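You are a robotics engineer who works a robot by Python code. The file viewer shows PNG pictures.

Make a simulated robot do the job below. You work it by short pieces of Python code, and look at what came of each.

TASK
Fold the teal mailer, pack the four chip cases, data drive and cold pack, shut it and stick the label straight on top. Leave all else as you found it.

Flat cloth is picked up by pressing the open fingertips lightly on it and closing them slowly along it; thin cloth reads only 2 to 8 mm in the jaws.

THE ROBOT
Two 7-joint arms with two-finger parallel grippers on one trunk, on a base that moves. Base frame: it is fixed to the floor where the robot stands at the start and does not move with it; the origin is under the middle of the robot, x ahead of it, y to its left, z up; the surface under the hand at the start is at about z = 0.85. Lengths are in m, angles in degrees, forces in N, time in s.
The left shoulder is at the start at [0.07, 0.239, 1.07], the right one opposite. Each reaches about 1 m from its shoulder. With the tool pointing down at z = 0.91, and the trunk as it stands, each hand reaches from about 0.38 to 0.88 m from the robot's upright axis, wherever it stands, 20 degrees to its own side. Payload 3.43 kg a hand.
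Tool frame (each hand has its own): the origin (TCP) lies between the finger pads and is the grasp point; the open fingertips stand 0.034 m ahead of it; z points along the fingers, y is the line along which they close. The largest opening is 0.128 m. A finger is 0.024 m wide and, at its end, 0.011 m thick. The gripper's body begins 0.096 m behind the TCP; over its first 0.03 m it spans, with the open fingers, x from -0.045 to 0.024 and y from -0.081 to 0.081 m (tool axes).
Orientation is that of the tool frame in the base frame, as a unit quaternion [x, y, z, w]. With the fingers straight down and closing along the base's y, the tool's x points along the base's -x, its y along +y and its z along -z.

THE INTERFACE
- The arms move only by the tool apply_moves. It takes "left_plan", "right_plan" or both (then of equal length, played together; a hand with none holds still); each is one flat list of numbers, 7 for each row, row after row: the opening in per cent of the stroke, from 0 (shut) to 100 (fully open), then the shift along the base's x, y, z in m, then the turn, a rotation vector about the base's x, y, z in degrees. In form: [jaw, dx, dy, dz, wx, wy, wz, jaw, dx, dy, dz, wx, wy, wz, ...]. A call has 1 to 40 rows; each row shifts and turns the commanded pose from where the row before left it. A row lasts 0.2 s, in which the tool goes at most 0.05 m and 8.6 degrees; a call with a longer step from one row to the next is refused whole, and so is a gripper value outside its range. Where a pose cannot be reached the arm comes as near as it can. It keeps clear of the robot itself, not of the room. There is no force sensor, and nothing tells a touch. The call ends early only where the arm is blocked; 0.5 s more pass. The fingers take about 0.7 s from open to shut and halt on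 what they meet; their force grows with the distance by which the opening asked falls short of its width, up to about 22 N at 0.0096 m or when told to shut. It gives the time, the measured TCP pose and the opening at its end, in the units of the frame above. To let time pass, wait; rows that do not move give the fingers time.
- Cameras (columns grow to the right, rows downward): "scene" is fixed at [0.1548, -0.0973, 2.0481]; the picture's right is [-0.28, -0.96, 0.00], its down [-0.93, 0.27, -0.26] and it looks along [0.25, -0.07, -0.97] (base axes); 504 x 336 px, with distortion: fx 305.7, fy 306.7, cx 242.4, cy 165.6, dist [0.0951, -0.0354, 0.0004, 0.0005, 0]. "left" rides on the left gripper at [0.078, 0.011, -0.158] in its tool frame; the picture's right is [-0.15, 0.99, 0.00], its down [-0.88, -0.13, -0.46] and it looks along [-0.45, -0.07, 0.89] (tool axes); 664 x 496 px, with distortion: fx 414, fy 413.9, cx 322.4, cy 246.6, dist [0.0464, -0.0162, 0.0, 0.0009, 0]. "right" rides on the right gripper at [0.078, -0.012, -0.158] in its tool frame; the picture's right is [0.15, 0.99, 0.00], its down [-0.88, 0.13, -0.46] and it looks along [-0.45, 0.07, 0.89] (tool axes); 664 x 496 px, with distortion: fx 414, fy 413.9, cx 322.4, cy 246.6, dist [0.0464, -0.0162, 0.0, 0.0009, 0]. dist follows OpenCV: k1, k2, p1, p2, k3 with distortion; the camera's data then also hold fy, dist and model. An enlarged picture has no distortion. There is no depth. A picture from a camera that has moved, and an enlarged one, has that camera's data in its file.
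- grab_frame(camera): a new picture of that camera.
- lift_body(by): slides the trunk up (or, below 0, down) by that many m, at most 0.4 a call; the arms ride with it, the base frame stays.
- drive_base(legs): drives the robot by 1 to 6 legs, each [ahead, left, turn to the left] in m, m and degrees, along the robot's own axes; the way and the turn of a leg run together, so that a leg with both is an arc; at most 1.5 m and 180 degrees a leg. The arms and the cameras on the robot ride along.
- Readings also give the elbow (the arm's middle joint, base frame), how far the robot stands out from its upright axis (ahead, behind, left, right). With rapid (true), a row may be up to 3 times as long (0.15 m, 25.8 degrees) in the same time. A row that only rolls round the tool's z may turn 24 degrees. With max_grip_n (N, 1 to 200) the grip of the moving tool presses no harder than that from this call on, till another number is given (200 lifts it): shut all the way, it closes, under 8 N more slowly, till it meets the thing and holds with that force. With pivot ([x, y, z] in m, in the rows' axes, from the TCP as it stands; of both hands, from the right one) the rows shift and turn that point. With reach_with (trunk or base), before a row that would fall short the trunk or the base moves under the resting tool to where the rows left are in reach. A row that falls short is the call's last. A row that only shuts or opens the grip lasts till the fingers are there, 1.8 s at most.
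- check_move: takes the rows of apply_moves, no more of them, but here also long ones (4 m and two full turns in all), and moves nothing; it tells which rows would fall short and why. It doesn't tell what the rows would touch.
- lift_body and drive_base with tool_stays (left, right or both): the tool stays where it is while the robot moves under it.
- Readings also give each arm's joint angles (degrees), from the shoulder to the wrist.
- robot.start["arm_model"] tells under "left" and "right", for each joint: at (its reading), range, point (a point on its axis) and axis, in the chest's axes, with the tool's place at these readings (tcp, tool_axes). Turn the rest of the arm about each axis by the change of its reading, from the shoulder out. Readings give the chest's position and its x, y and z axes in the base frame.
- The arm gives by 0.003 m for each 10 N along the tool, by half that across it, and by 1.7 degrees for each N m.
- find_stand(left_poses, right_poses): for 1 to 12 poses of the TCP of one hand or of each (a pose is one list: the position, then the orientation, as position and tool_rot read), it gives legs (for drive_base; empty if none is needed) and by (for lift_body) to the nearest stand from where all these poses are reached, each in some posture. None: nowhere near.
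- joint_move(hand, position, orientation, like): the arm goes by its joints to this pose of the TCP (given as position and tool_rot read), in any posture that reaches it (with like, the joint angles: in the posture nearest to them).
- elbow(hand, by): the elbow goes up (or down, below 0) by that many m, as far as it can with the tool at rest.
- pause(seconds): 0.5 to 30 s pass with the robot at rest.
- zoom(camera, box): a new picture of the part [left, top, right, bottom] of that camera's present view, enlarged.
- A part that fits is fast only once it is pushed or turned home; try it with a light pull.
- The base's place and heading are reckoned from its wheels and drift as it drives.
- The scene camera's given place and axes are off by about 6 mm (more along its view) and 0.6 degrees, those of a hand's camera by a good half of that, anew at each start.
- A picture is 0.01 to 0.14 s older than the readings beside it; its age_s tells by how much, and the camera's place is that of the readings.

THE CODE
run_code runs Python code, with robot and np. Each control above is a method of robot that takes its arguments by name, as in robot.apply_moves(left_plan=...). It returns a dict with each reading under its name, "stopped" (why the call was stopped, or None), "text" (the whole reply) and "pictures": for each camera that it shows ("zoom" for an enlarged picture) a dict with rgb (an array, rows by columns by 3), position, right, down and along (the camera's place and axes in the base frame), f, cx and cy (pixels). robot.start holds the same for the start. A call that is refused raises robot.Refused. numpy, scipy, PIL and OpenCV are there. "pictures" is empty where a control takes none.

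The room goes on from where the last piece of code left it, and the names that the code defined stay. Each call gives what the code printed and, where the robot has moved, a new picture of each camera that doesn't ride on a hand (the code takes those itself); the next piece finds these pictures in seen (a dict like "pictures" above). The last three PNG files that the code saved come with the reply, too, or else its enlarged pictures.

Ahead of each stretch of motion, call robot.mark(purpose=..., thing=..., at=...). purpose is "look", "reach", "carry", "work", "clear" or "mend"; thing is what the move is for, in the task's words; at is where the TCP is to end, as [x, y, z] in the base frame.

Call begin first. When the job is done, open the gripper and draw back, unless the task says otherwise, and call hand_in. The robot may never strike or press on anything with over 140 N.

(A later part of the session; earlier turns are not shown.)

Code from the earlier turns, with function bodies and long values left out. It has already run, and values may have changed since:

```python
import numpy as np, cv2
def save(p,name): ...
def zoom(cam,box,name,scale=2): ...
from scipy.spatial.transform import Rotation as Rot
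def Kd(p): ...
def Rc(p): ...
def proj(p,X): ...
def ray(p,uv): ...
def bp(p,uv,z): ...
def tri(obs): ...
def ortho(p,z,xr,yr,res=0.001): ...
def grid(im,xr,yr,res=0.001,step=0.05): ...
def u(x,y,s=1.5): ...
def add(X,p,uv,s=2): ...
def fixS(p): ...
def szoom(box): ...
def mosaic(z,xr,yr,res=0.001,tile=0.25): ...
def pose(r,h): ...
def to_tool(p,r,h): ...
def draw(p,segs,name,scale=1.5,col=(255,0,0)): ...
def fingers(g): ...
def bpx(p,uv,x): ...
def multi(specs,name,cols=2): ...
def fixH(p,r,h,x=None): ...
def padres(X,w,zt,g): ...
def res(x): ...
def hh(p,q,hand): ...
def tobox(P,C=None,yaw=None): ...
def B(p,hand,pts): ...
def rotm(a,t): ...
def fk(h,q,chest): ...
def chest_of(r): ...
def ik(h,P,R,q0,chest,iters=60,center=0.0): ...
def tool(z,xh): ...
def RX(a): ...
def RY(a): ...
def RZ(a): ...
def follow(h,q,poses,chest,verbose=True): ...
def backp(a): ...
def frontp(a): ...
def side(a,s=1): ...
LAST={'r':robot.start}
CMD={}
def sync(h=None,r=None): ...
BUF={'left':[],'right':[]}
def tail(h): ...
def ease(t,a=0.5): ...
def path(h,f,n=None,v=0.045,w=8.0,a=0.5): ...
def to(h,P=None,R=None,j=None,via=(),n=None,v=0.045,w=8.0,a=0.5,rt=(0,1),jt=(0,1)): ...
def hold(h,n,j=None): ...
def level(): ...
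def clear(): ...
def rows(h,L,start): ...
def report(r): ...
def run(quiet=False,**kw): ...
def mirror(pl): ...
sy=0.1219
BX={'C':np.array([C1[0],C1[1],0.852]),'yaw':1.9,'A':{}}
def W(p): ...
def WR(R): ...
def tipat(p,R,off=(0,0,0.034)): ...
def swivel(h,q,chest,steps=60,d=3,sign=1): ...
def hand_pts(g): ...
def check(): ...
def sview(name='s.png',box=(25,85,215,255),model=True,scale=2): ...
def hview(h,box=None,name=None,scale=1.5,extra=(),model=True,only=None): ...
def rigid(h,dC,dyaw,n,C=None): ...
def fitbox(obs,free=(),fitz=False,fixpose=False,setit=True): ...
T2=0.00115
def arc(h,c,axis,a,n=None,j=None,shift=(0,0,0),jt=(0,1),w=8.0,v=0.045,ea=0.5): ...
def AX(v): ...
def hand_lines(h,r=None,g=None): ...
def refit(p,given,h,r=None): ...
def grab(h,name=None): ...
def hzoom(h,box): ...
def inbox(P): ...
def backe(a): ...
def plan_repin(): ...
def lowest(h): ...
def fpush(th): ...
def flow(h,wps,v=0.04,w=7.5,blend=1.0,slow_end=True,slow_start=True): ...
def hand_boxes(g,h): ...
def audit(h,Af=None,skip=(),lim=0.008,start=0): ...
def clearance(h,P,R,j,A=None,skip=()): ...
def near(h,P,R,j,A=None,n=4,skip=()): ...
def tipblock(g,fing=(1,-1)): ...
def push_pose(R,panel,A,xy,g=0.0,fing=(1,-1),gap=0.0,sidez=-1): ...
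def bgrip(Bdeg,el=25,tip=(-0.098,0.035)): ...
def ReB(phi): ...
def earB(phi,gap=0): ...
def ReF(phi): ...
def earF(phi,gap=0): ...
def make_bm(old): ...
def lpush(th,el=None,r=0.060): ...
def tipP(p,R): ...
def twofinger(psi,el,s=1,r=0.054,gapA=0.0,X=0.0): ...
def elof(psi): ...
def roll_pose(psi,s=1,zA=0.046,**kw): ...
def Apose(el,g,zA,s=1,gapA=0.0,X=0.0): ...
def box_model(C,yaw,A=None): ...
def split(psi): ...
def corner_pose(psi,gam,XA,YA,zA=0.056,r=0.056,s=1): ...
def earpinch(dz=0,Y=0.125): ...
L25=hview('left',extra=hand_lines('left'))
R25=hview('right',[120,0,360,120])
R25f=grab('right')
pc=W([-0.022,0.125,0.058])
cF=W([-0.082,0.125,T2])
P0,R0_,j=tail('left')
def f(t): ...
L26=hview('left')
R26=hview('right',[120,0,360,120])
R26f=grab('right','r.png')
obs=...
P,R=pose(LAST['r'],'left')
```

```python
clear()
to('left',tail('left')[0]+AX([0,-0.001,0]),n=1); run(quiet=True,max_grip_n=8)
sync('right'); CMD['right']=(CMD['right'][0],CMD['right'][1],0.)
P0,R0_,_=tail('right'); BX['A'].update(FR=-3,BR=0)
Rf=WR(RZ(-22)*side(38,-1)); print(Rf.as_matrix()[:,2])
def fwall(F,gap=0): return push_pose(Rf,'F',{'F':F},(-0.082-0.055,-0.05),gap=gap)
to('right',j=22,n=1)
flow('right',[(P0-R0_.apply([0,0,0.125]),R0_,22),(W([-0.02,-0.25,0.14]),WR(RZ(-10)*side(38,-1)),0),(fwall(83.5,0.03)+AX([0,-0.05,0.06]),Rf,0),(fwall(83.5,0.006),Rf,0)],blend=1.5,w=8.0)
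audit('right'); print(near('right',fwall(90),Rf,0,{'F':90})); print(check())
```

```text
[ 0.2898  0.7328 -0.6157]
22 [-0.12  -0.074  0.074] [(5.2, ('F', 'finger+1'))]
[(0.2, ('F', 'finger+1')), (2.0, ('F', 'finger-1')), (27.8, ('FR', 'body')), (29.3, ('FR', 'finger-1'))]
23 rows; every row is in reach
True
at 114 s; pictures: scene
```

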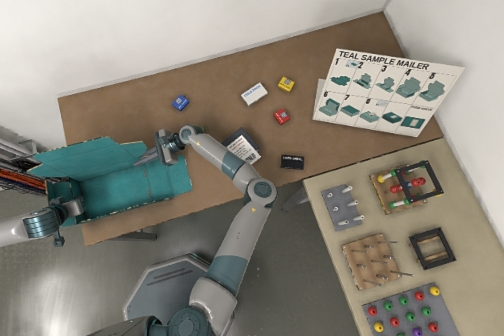

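```python
to('right',fwall(89.5),n=3)
robot.mark(purpose='work',thing='teal mailer: front wall',at=tail('right')[0].tolist())
r=run(); BX['A'].update(F=89.5)
L27=hview('left'); R27=hview('right'); S27=sview(box=(40,130,200,250))
```

```text
left pos [0.4732 0.4265 0.8989] err mm [ 0.9 -0.6  1.2] rot err [-0.1  0.2 -0.1] open 0.0025 q [79.9, 34.9, -94.4, 125.1, 53.4, -87.6, 93.4] elb [0.3479, 0.7631, 1.1447]
right pos [0.373  0.2286 0.9271] err mm [-0.7  1.7 -0.2] rot err [ 0. -0.  0.] open 0.0 q [48.1, 54.1, -67.1, 138.3, -124.7, 47.5, -78.0] elb [0.2011, -0.2669, 1.0353]
t 120.0 stopped None
at 120 s; pictures: scene, l.png, r.png, s.png
```

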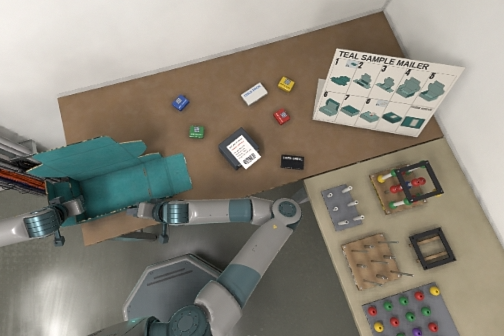

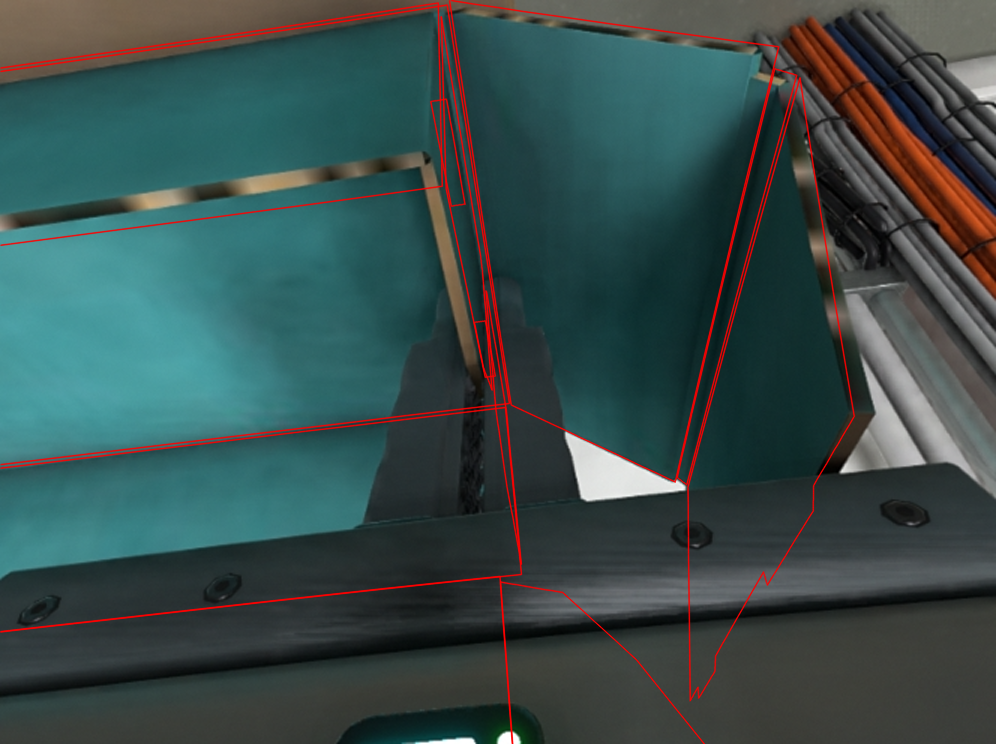

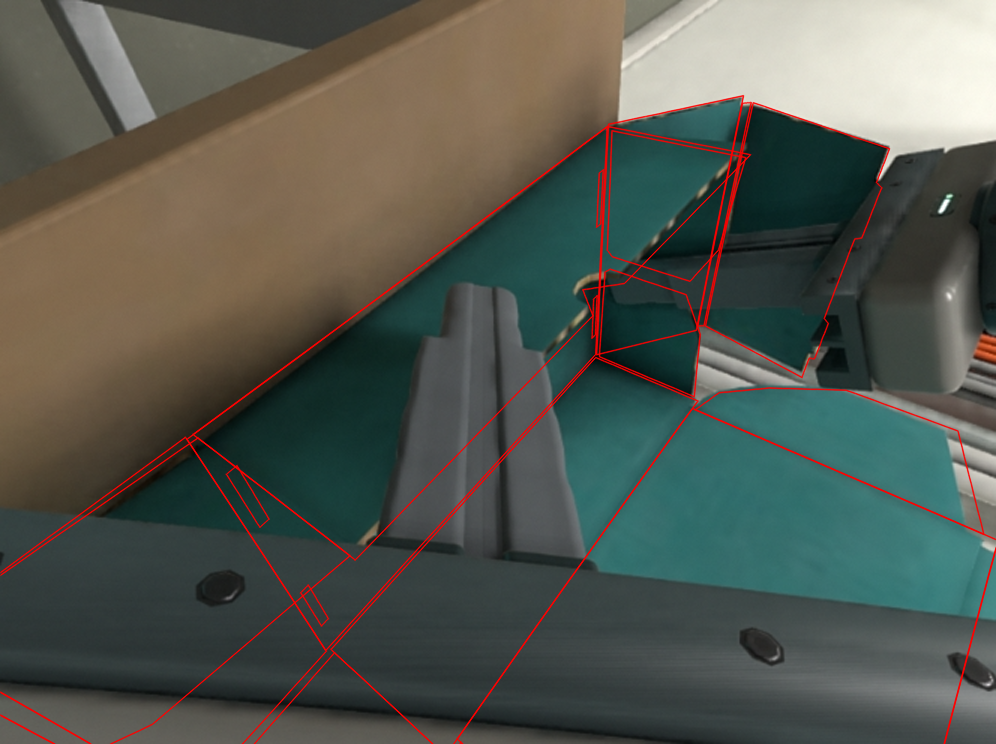

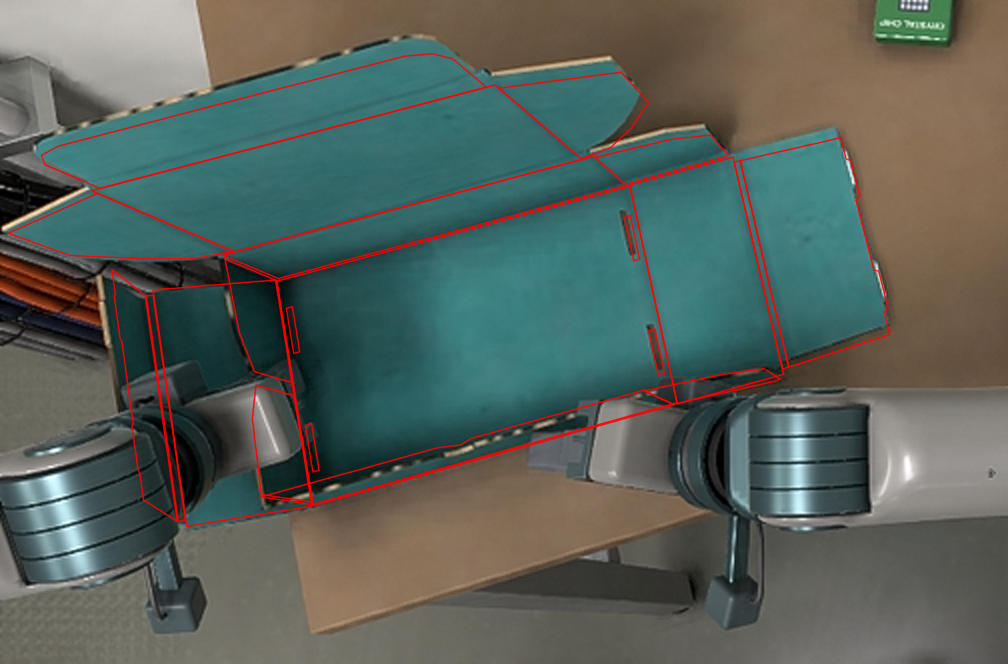

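```python
obs=[(L27,u(*q),n,xy) for q,n,xy in[((426,158),'F',(-.157,.1245)),((453,11),'base',(-.083,.128))]]
obs+=[(R27,u(*q),n,xy) for q,n,xy in[((733,160),'F',(-.157,.1245)),((608,128),'base',(-.083,.127)),((599,276),'F',(-.157,.011)),((587,309),'F',(-.157,-.011)),((694,398),'B',(.158,.1245)),((945,431),'dL',(.289,.1845))]]
obs+=[(S27,u(*q,2),n,xy) for q,n,xy in[((622,212),'base',(.060,-sy,T2)),((660,372),'base',(-.060,-sy,T2)),((835,129),'R3',(.076,-.2835)),((886,325),'R3',(-.076,-.2835)),((611,58),'dR',(.289,-.1845)),((4,230),'dL',(.289,.1845)),((267,504),'F',(-.157,.1245)),((705,127),'BR',(.1387,-.2025))]]
fitbox(obs[:7]+obs[8:],free=('F','B','lid'))
hview('left',[270,60,370,270],'z1.png',only=['F','FL','base']); S27=sview(box=(40,130,200,250))
```

```text
C [0.4835 0.3023 0.851 ] yaw 1.32 {'F': 86.0, 'B': 90.8, 'lid': -2.5} res mm [-0.5  1.7 -2.7 -1.7  8.5 -5.8 -1.7 -0.3  9.   1.6  1.3  1.6  2.5  1.5  1.1 -1.4  0.2 -3.2  0.4 -0.3  1.4 -0.8  2.2  0.7  0.1 -1.  -1.5 -2.4  0.7
  0.8]
at 120 s; pictures: z1.png, s.png
```

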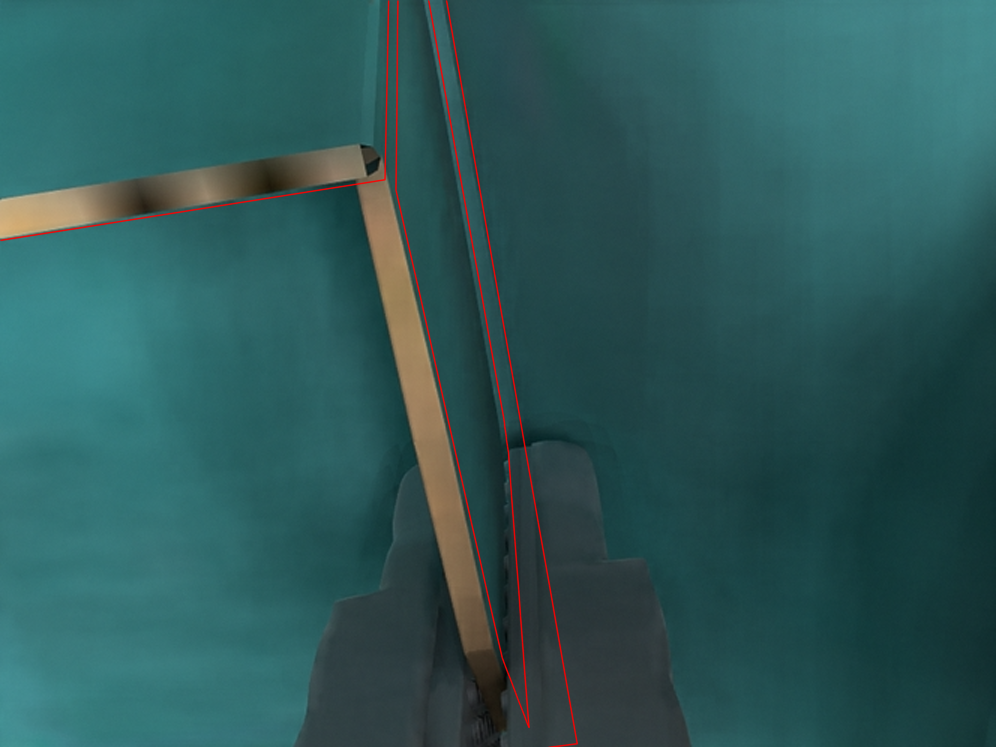

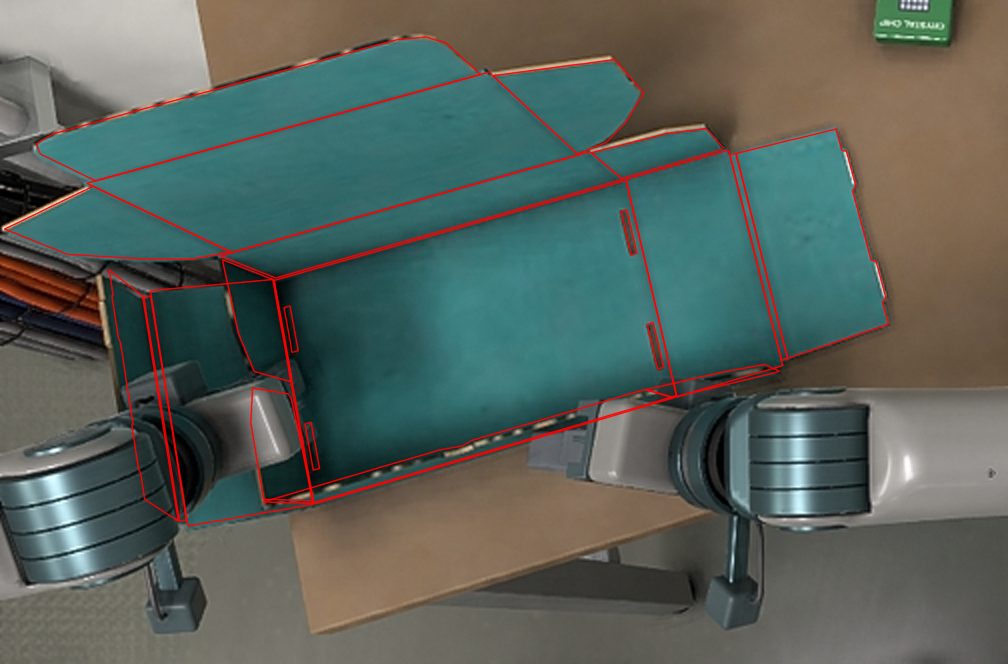

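```python
BX['C'][0]-=0.0007; BX['A'].update(F=84.5,B=90,lid=-1.5)
clear()
arc('left',W([-0.082,0.125,T2]),AX([0,1,0]),4.5,n=4)
to('right',tail('right')[0]+AX([0.001,0,0]),n=4)
robot.mark(purpose='work',thing='teal mailer: front wall',at=tail('left')[0].tolist())
r=run(); BX['A'].update(F=88.5,B=91)
L28=hview('left'); R28=hview('right',[380,40,640,300]); S28=sview(box=(40,130,200,250))
```

```text
left pos [0.4772 0.4259 0.8953] err mm [ 1.5 -1.3  3.6] rot err [-0.  -0.8  0.3] open 0.0028 q [80.0, 34.5, -93.5, 122.2, 57.8, -86.8, 90.8] elb [0.3491, 0.7602, 1.1471]
right pos [0.3743 0.2281 0.929 ] err mm [-0.4  1.2  1.7] rot err [ 0.   0.  -0.1] open 0.0 q [48.3, 54.1, -67.1, 138.0, -124.4, 47.4, -78.2] elb [0.1986, -0.2659, 1.0361]
t 121.1 stopped None
at 121 s; pictures: scene, l.png, r.png, s.png
```

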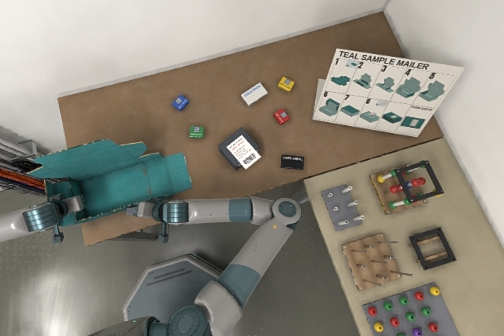

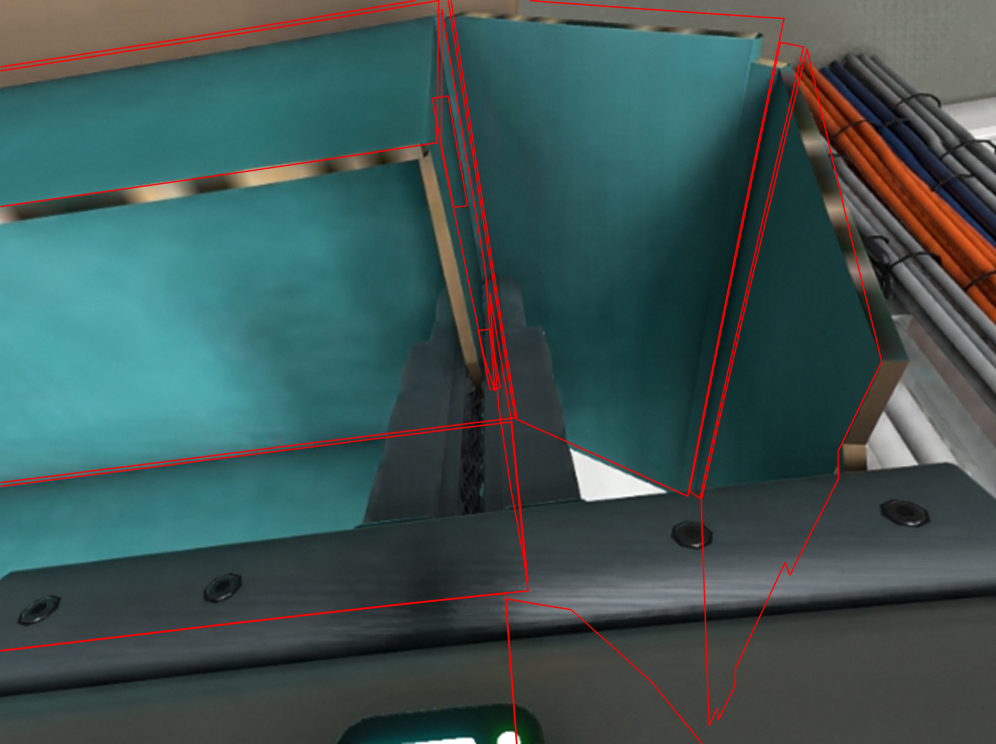

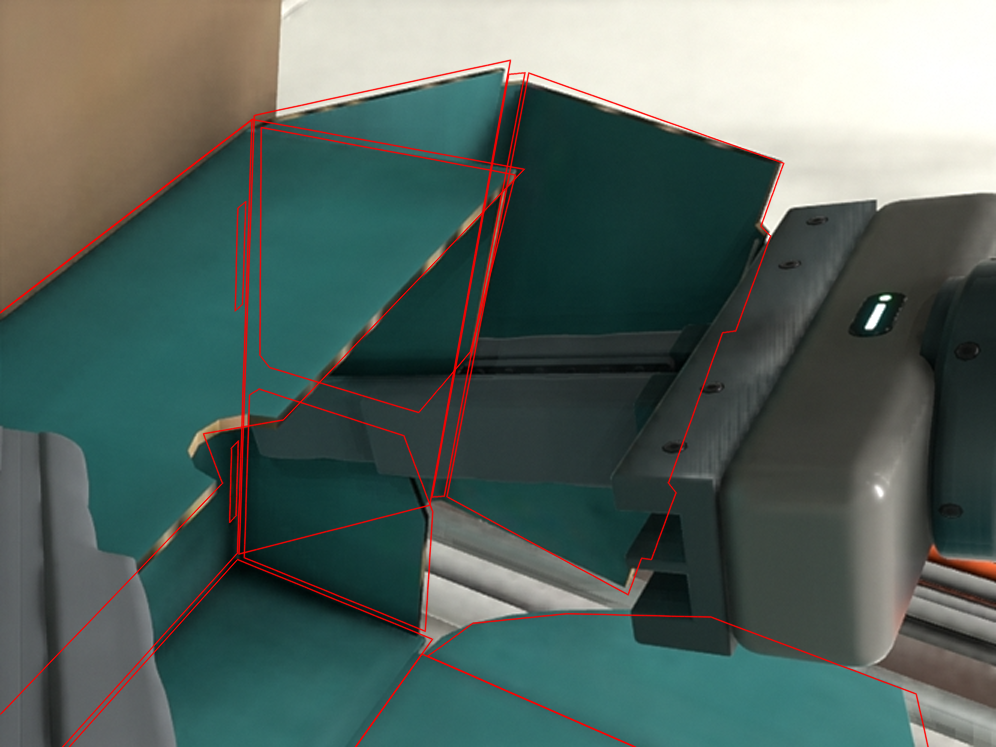

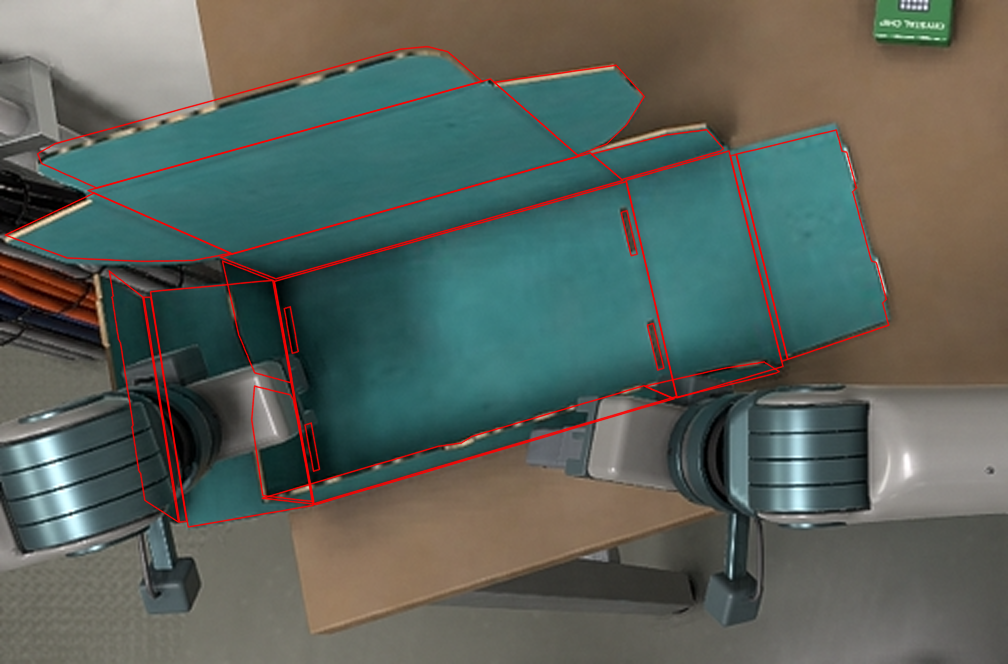

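```python
BX['C'][0]+=0.001; BX['yaw']=1.5; BX['A'].update(F=87.5,B=91,lid=-1,FR=-3,BR=0)
clear(); hold('left',1); run(quiet=True,max_grip_n=200)
def RrF(phi): return WR(RZ(-22*np.clip(-phi/10,0,1)*0+12*np.clip((phi-30)/120,0,1))*side(35,-1))
def rearF(phi,gap=0): return push_pose(RrF(phi),'FR',{'FR':phi},(-0.082-0.034,-(0.126+0.050)),gap=gap)
def RrB(phi): return WR(RZ(-24*np.clip((phi-20)/130,0,1))*side(33,-1))
def rearB(phi,gap=0): return push_pose(RrB(phi),'BR',{'BR':phi},(0.082+0.034,-(0.126+0.050)),gap=gap)
for phi in(0,60,90,120,150,165): print('F',phi,near('right',rearF(phi),RrF(phi),0,{'FR':phi})); print('B',phi,near('right',rearB(phi),RrB(phi),0,{'FR':88,'BR':phi}))
flow('right',[(fwall(87.5,0.012)+AX([0,-0.02,0]),None,0),(rearF(-3,0.010),RrF(0),0)],blend=1)
audit('right')
path('right',lambda t:(rearF(150*t),RrF(150*t),0),n=10,a=0.3)
assert check()
robot.mark(purpose='work',thing='teal mailer: front right ear',at=tail('right')[0].tolist())
r=run(); BX['A'].update(FR=150)
R29=hview('right'); S29=sview(box=(60,130,200,240))
```

```text
F 0 [(-0.8, ('FR', 'finger+1')), (-0.4, ('FR', 'finger-1')), (24.3, ('R1', 'finger-1')), (26.5, ('table', 'finger-1'))]
B 0 [(-0.0, ('BR', 'finger-1')), (0.2, ('BR', 'finger+1')), (24.9, ('R1', 'finger-1')), (27.2, ('table', 'finger-1'))]
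F 60 [(-0.4, ('FR', 'finger+1')), (3.4, ('FR', 'finger-1')), (26.5, ('R1', 'finger-1')), (28.8, ('table', 'finger-1'))]
B 60 [(-0.8, ('BR', 'finger+1')), (3.4, ('BR', 'finger-1')), (24.0, ('R1', 'finger-1')), (26.3, ('table', 'finger-1'))]
F 90 [(-0.8, ('FR', 'finger+1')), (3.4, ('FR', 'finger-1')), (27.0, ('R1', 'finger-1')), (28.4, ('base', 'finger-1'))]
B 90 [(-1.1, ('BR', 'finger+1')), (3.3, ('BR', 'finger-1')), (23.5, ('FR', 'finger-1')), (23.8, ('R1', 'finger-1'))]
F 120 [(-1.4, ('FR', 'finger+1')), (3.8, ('FR', 'finger-1')), (26.9, ('base', 'finger-1')), (29.3, ('table', 'finger-1'))]
B 120 [(-1.1, ('BR', 'finger+1')), (3.7, ('BR', 'finger-1')), (17.6, ('FR', 'finger-1')), (18.1, ('FR', 'finger+1'))]
F 150 [(-1.0, ('FR', 'finger+1')), (2.4, ('FR', 'finger-1')), (24.8, ('F', 'finger+1')), (25.6, ('F', 'finger-1'))]
B 150 [(-0.2, ('BR', 'finger+1')), (2.8, ('BR', 'finger-1')), (17.4, ('FR', 'finger-1')), (20.2, ('FR', 'finger+1'))]
F 165 [(-0.3, ('FR', 'finger+1')), (1.8, ('FR', 'finger-1')), (14.8, ('F', 'finger+1')), (15.5, ('F', 'finger-1'))]
B 165 [(-0.9, ('BR', 'finger+1')), (2.6, ('BR', 'finger-1')), (11.4, ('dR', 'body')), (13.5, ('B', 'finger+1'))]
0 [-0.118 -0.089  0.075] [(7.4, ('F', 'finger+1'))]
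4 [-0.111 -0.202  0.053] [(7.7, ('FR', 'finger+1')), (7.9, ('FR', 'finger-1'))]
15 rows; every row is in reach
left pos [0.4775 0.4274 0.8945] err mm [1.8 0.2 2.8] rot err [-0.1 -0.4  0.1] open 0.0028 q [80.0, 34.7, -93.4, 122.1, 58.0, -86.6, 90.6] elb [0.3499, 0.7593, 1.1457]
right pos [0.4477 0.1865 0.9078] err mm [ 1.4 -0.2  1.1] rot err [ 0.   0.1 -0.1] open 0.0 q [58.0, 49.2, -69.9, 102.6, -61.8, 60.6, -157.4] elb [0.2491, -0.2388, 1.0605]
t 125.3 stopped None
at 125 s; pictures: scene, r.png, s.png
```

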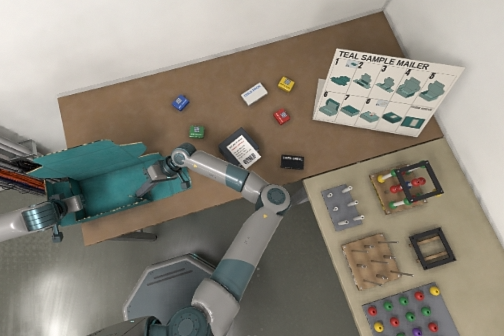

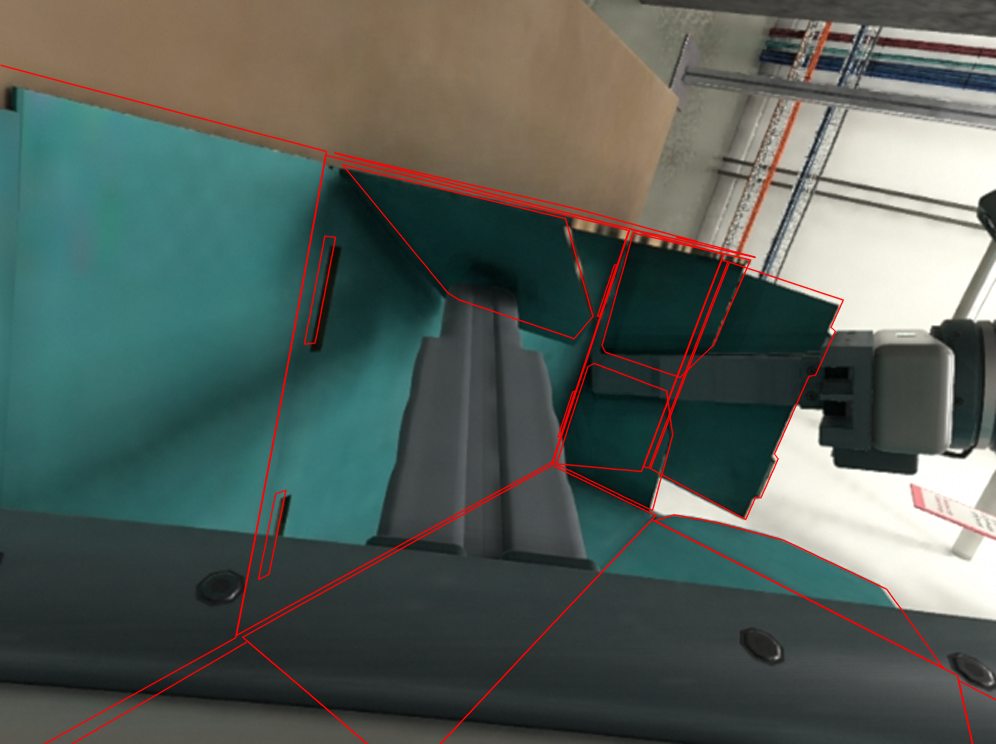

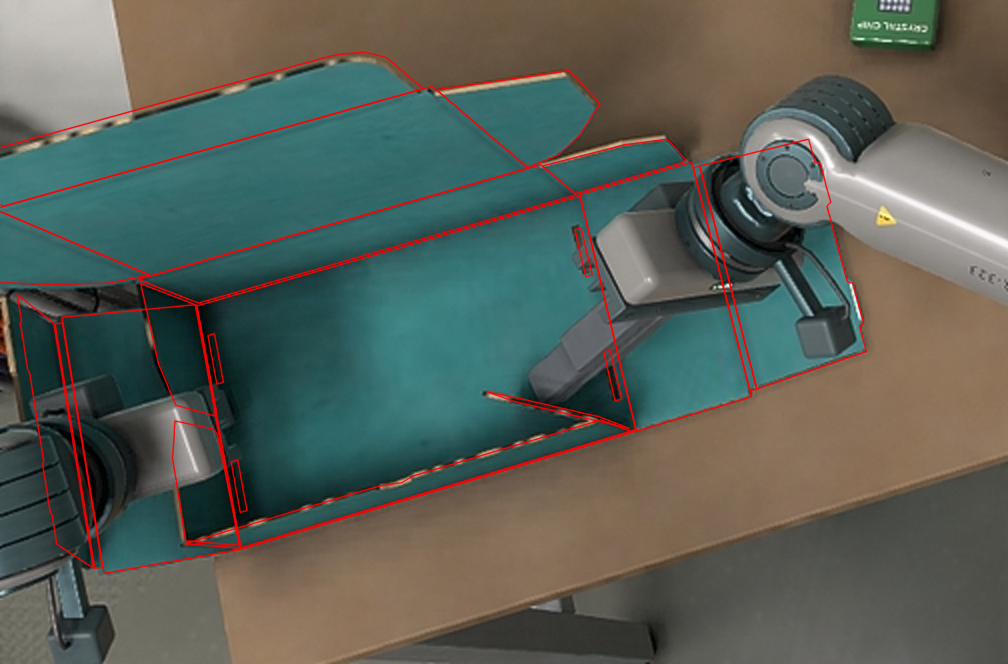

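```python
BX['C'][0]+=0.001; BX['C'][1]+=0.001
clear(); path('right',lambda t:(rearF(150+13*t),RrF(150),0),n=2); hold('right',8)
r=run(); BX['A'].update(FR=163)
R30=hview('right'); S30=sview(box=(60,130,200,240))
```

```text
left pos [0.4773 0.4272 0.8944] err mm [ 1.6 -0.   2.7] rot err [-0.2 -0.4  0.1] open 0.0028 q [80.0, 34.7, -93.4, 122.2, 58.0, -86.5, 90.6] elb [0.3497, 0.7618, 1.1458]
right pos [0.441  0.1942 0.9076] err mm [ 2.4 -0.5  1.3] rot err [ 0.   0.3 -0.1] open 0.0 q [57.7, 49.0, -70.2, 104.2, -62.8, 59.5, -155.9] elb [0.2498, -0.2363, 1.0581]
t 127.4 stopped None
at 127 s; pictures: scene, r.png, s.png
```

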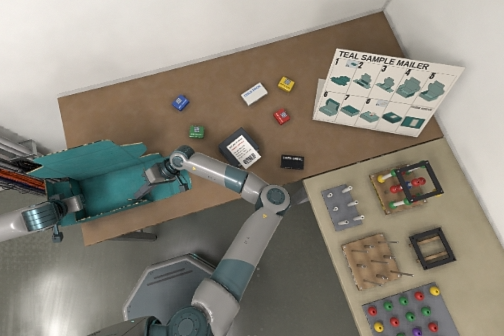

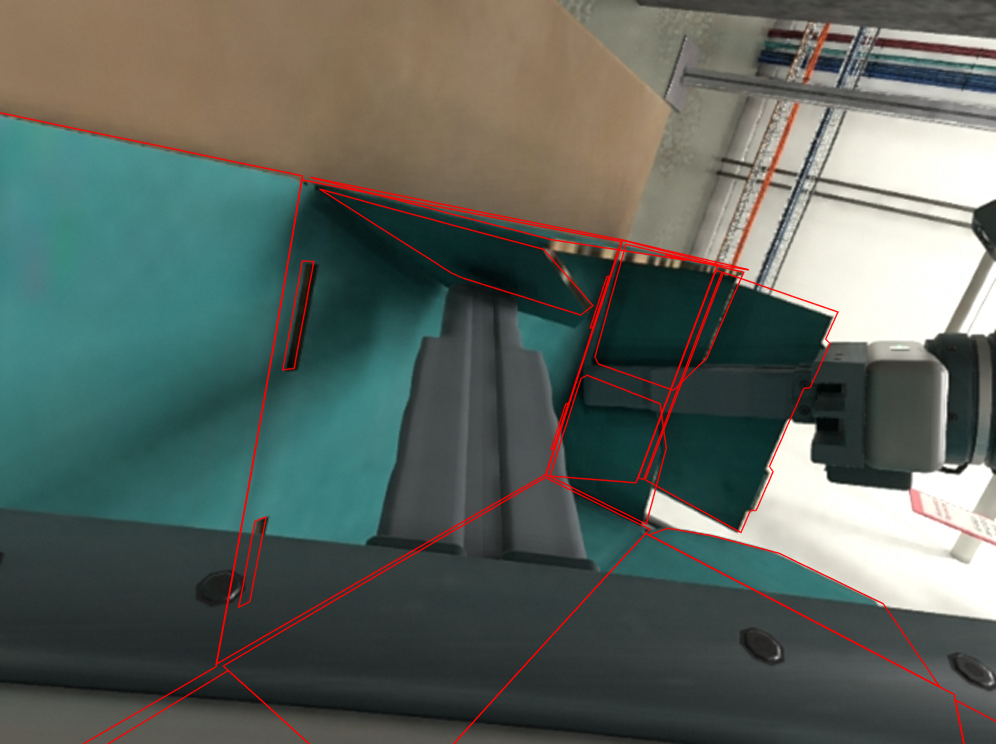

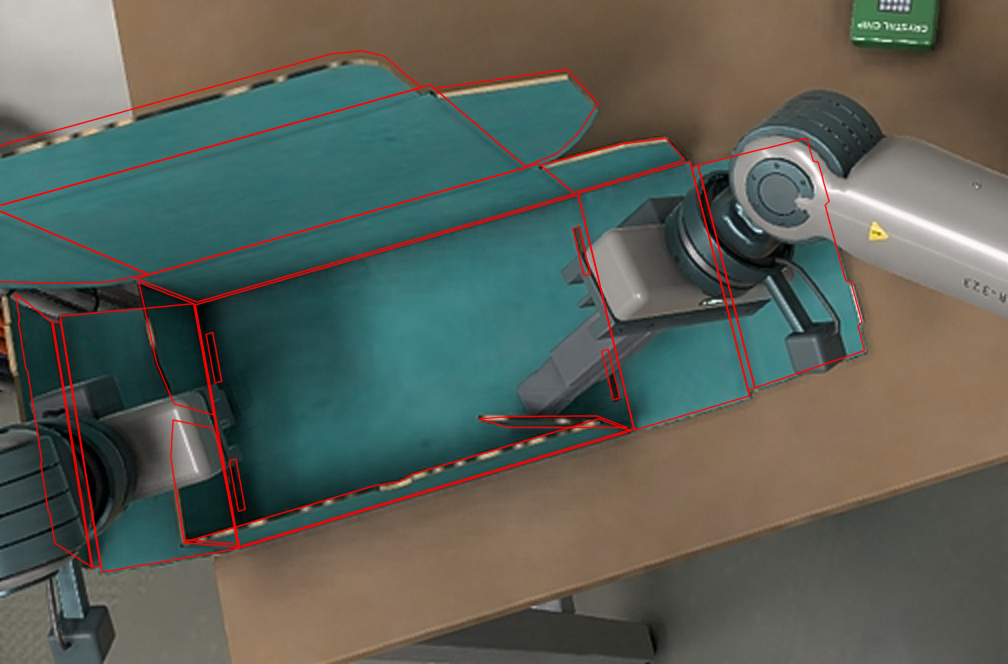

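```python
clear(); Pe=rearB(0,0.010)
flow('right',[(rearF(125,0.004),RrF(125),0),(rearF(92,0.012),RrF(92),0),(W([0.02,-0.25,0.062]),RrB(0),0),(Pe+AX([0,-0.055,0.006]),None,0),(Pe,None,0)],blend=1.2)
audit('right',lambda i:{'FR':135 if i<1 else 100 if i<2 else 86}); assert check()
robot.mark(purpose='reach',thing='teal mailer: back right ear',at=Pe.tolist())
r=run(); BX['A'].update(FR=86)
R31=hview('right'); S31=sview(box=(100,140,200,220))
```

```text
0 [-0.039 -0.121  0.056] [(-4.3, ('FR', 'finger+1')), (-1.5, ('FR', 'finger-1'))]
1 [-0.028 -0.155  0.056] [(2.8, ('FR', 'finger+1'))]
9 rows; every row is in reach
left pos [0.4766 0.4281 0.8949] err mm [0.9 0.9 3.2] rot err [-0.  -0.5  0.3] open 0.0026 q [80.0, 34.6, -93.4, 122.2, 57.9, -86.6, 90.8] elb [0.3512, 0.7597, 1.1453]
right pos [0.5948 0.1016 0.9055] err mm [-1.1 -0.9  1. ] rot err [0.1 0.  0.3] open 0.0 q [60.3, 43.5, -63.9, 73.0, -56.1, 69.5, -168.8] elb [0.2795, -0.2095, 1.0619]
t 129.8 stopped None
at 130 s; pictures: scene, r.png, s.png
```

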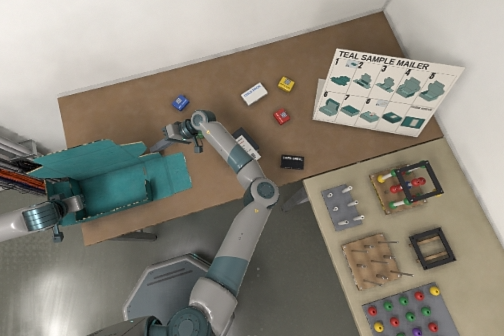

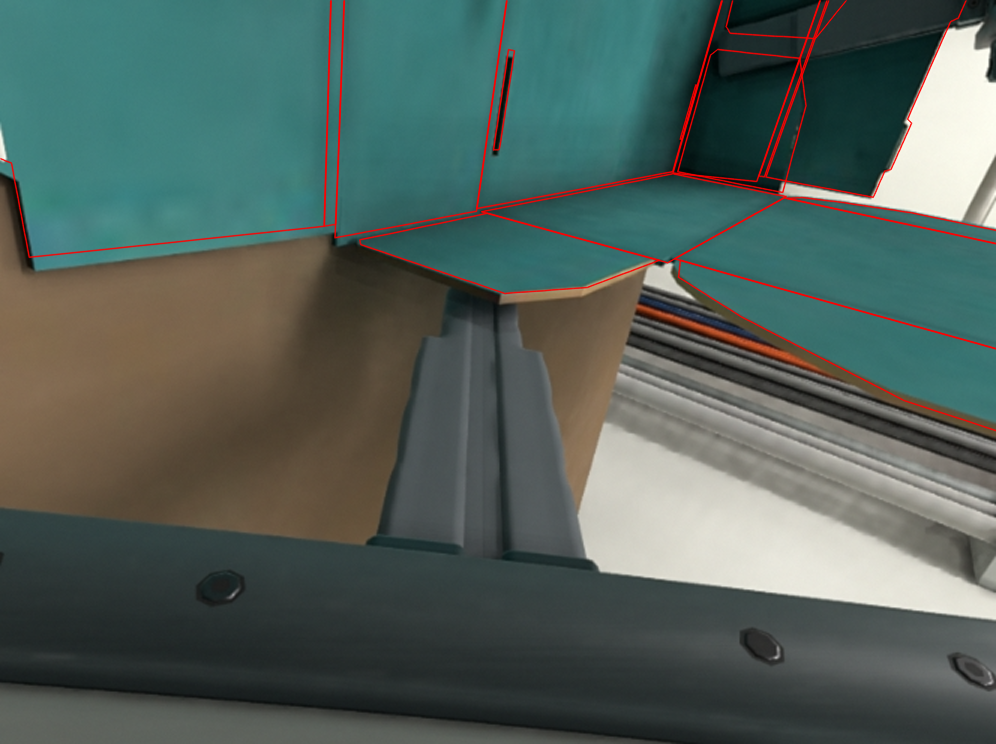

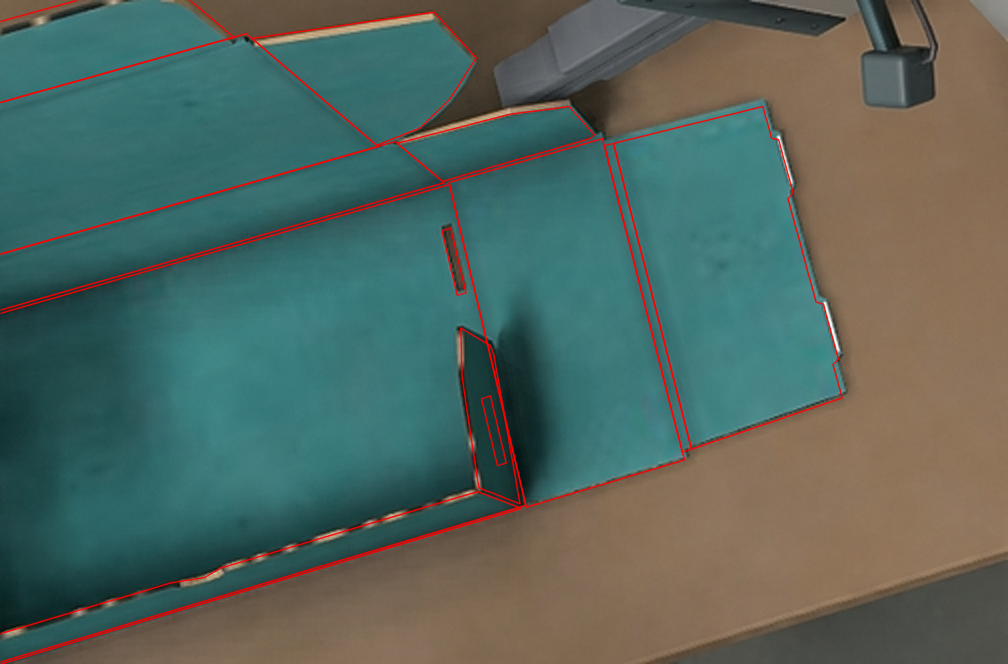

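```python
BX['C'][0]+=0.001; BX['C'][1]-=0.0007
clear()
path('right',lambda t:(rearB(164*t),RrB(164*t),0),n=11,a=0.3); hold('right',8)
assert check()
robot.mark(purpose='work',thing='teal mailer: back right ear',at=tail('right')[0].tolist())
r=run(); BX['A'].update(BR=164)
R32=hview('right'); S32=sview(box=(60,130,200,240))
```

```text
19 rows; every row is in reach
left pos [0.477  0.4279 0.8948] err mm [1.3 0.7 3.1] rot err [ 0.1 -0.5  0.2] open 0.0026 q [79.9, 34.5, -93.5, 122.0, 57.7, -86.7, 90.7] elb [0.3507, 0.7557, 1.1461]
right pos [0.5316 0.1978 0.9049] err mm [ 0.6 -0.4  1.3] rot err [-0.   0.2  0.3] open 0.0 q [59.9, 50.9, -76.8, 109.2, -93.3, 30.9, -111.3] elb [0.2449, -0.2484, 1.0709]
t 133.7 stopped None
at 134 s; pictures: scene, r.png, s.png
```

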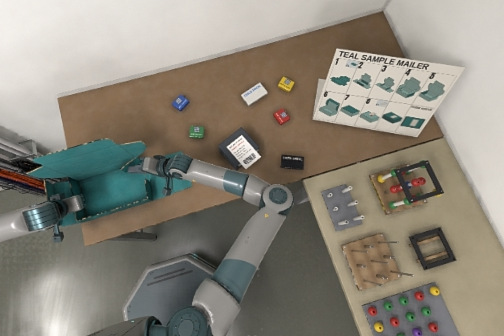

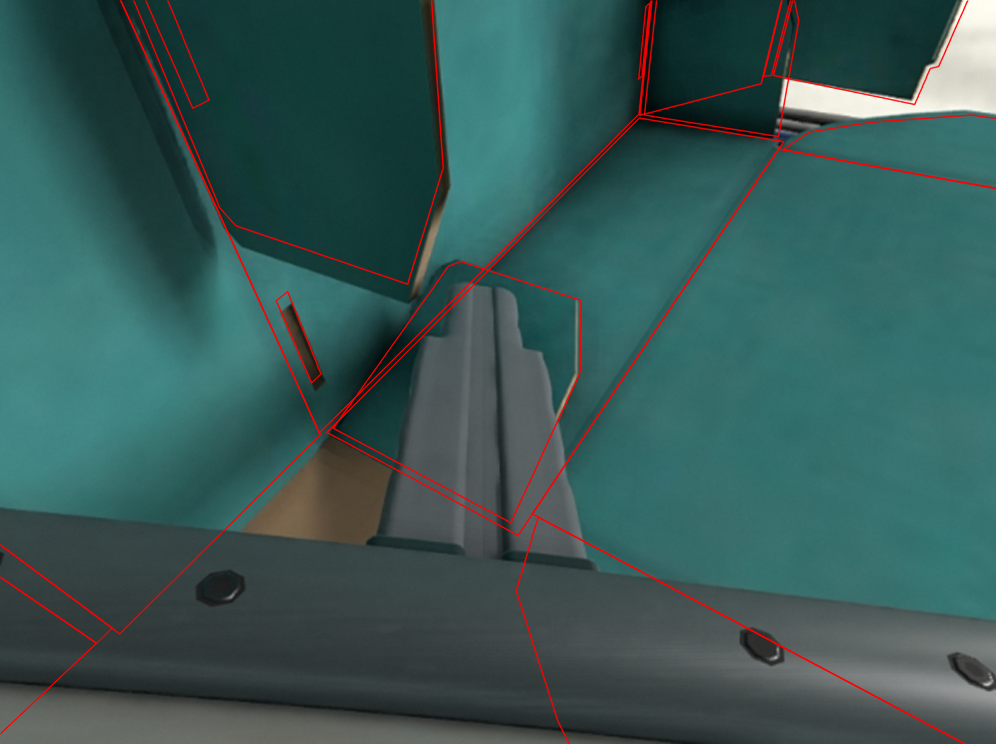

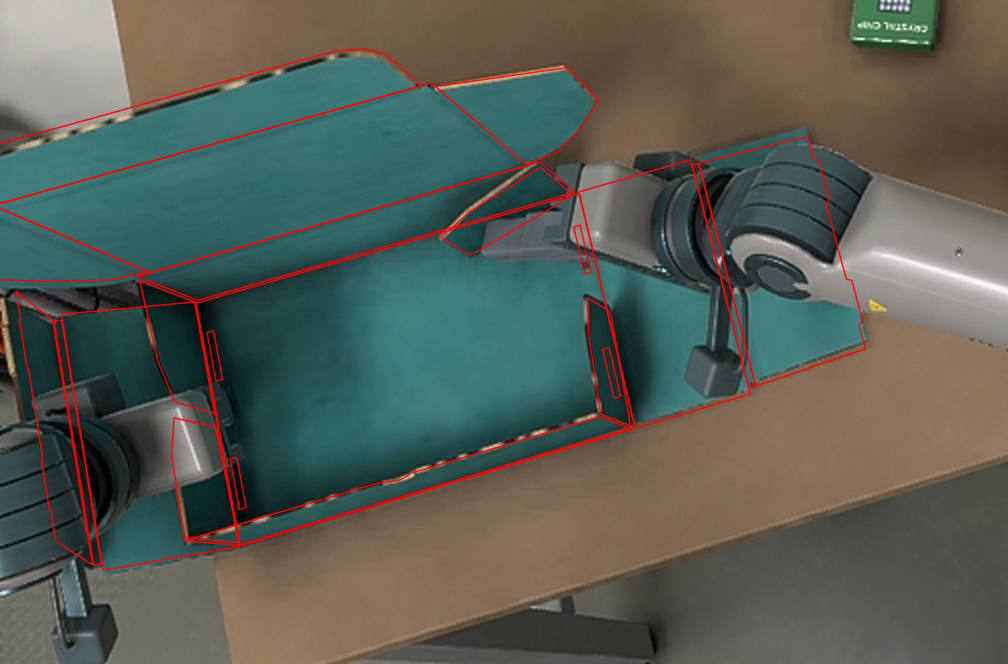

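```python
obs=[(R32,u(*q),n,xy) for q,n,xy in[((286,304),'base',(.0264,-sy,T2)),((319,387),'base',(.060,-sy,T2)),((414,301),'FR',(-.1387,-.2025)),((449,187),'FR',(-.151,-.1777))]]
obs+=[(S32,u(*q,2),n,xy) for q,n,xy in[((806,129),'R3',(.076,-.2835)),((862,344),'R3',(-.076,-.2835)),((632,424),'base',(-.083,-.128)),((240,546),'base',(-.083,.128))]]
fitbox(obs,free=('FR',)); BX['A'].update(BR=87)
DISP=np.array([[0.552,-0.128],[0.60,-0.238],[0.494,-0.284],[0.44,-0.172]])
def dispclear(h,P,R,j):
    pts=[]
    for name,lo,hi in hand_boxes(j*0.00128,h):
        g=np.stack(np.meshgrid(*[np.linspace(a,b,4) for a,b in zip(lo,hi)]),-1).reshape(-1,3); pts.append(P+R.apply(g))
    pts=np.concatenate(pts); c=(DISP*1000).astype(np.float32)
    d=np.array([-cv2.pointPolygonTest(c,(float(x*1000),float(y*1000)),True)/1000 for x,y,z in pts])
    return float(np.hypot(np.maximum(d,0),np.maximum(pts[:,2]-0.923,0)).min())
def Bpose(y,z,el,g=0.0,s=-1,X=0.0):
    R=WR(side(el,s)); return W([X,s*(0.128+y),z])-R.apply([0,-s*g/2,0.034]),R,g/0.00128
clear()
flow('right',[(rearB(120,0.006),RrB(120),0),(rearB(90,0.012),RrB(60),0),Bpose(0.12,0.075,40,X=0.01),Bpose(0.178,0.05,40),Bpose(0.178,0.017,40)+(2,)],blend=1.0)
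n0=len(BUF['right'])
audit('right',lambda i:{'BR':130 if i<1 else 100 if i<2 else 87,'rx':0})
print([round(dispclear('right',*q),3) for q in BUF['right']])
hold('left',n0-3); cL=W([0,0.128,-T2]); arc('left',cL,AX([1,0,0]),-6,n=3,shift=[0,0,0.001])
print(check())
```

```text
C [0.488  0.3031 0.851 ] yaw 1.90 {'FR': 86.0} res mm [ 0.1 -0.3  0.4 -1.4 -0.6 -1.  -0.5 -0.2 -1.2  1.2  0.9 -1.2  1.2 -0.5 -0.2 -1.6]
0 [ 0.03  -0.123  0.052] [(-3.4, ('BR', 'finger+1')), (-0.3, ('BR', 'finger-1'))]
1 [ 0.022 -0.151  0.052] [(-1.1, ('BR', 'finger+1')), (4.3, ('BR', 'finger-1'))]
[0.114, 0.09, 0.075, 0.049, 0.043, 0.033, 0.006, 0.0, 0.0, 0.0]
10 rows; every row is in reach
True
at 134 s; pictures: scene
```

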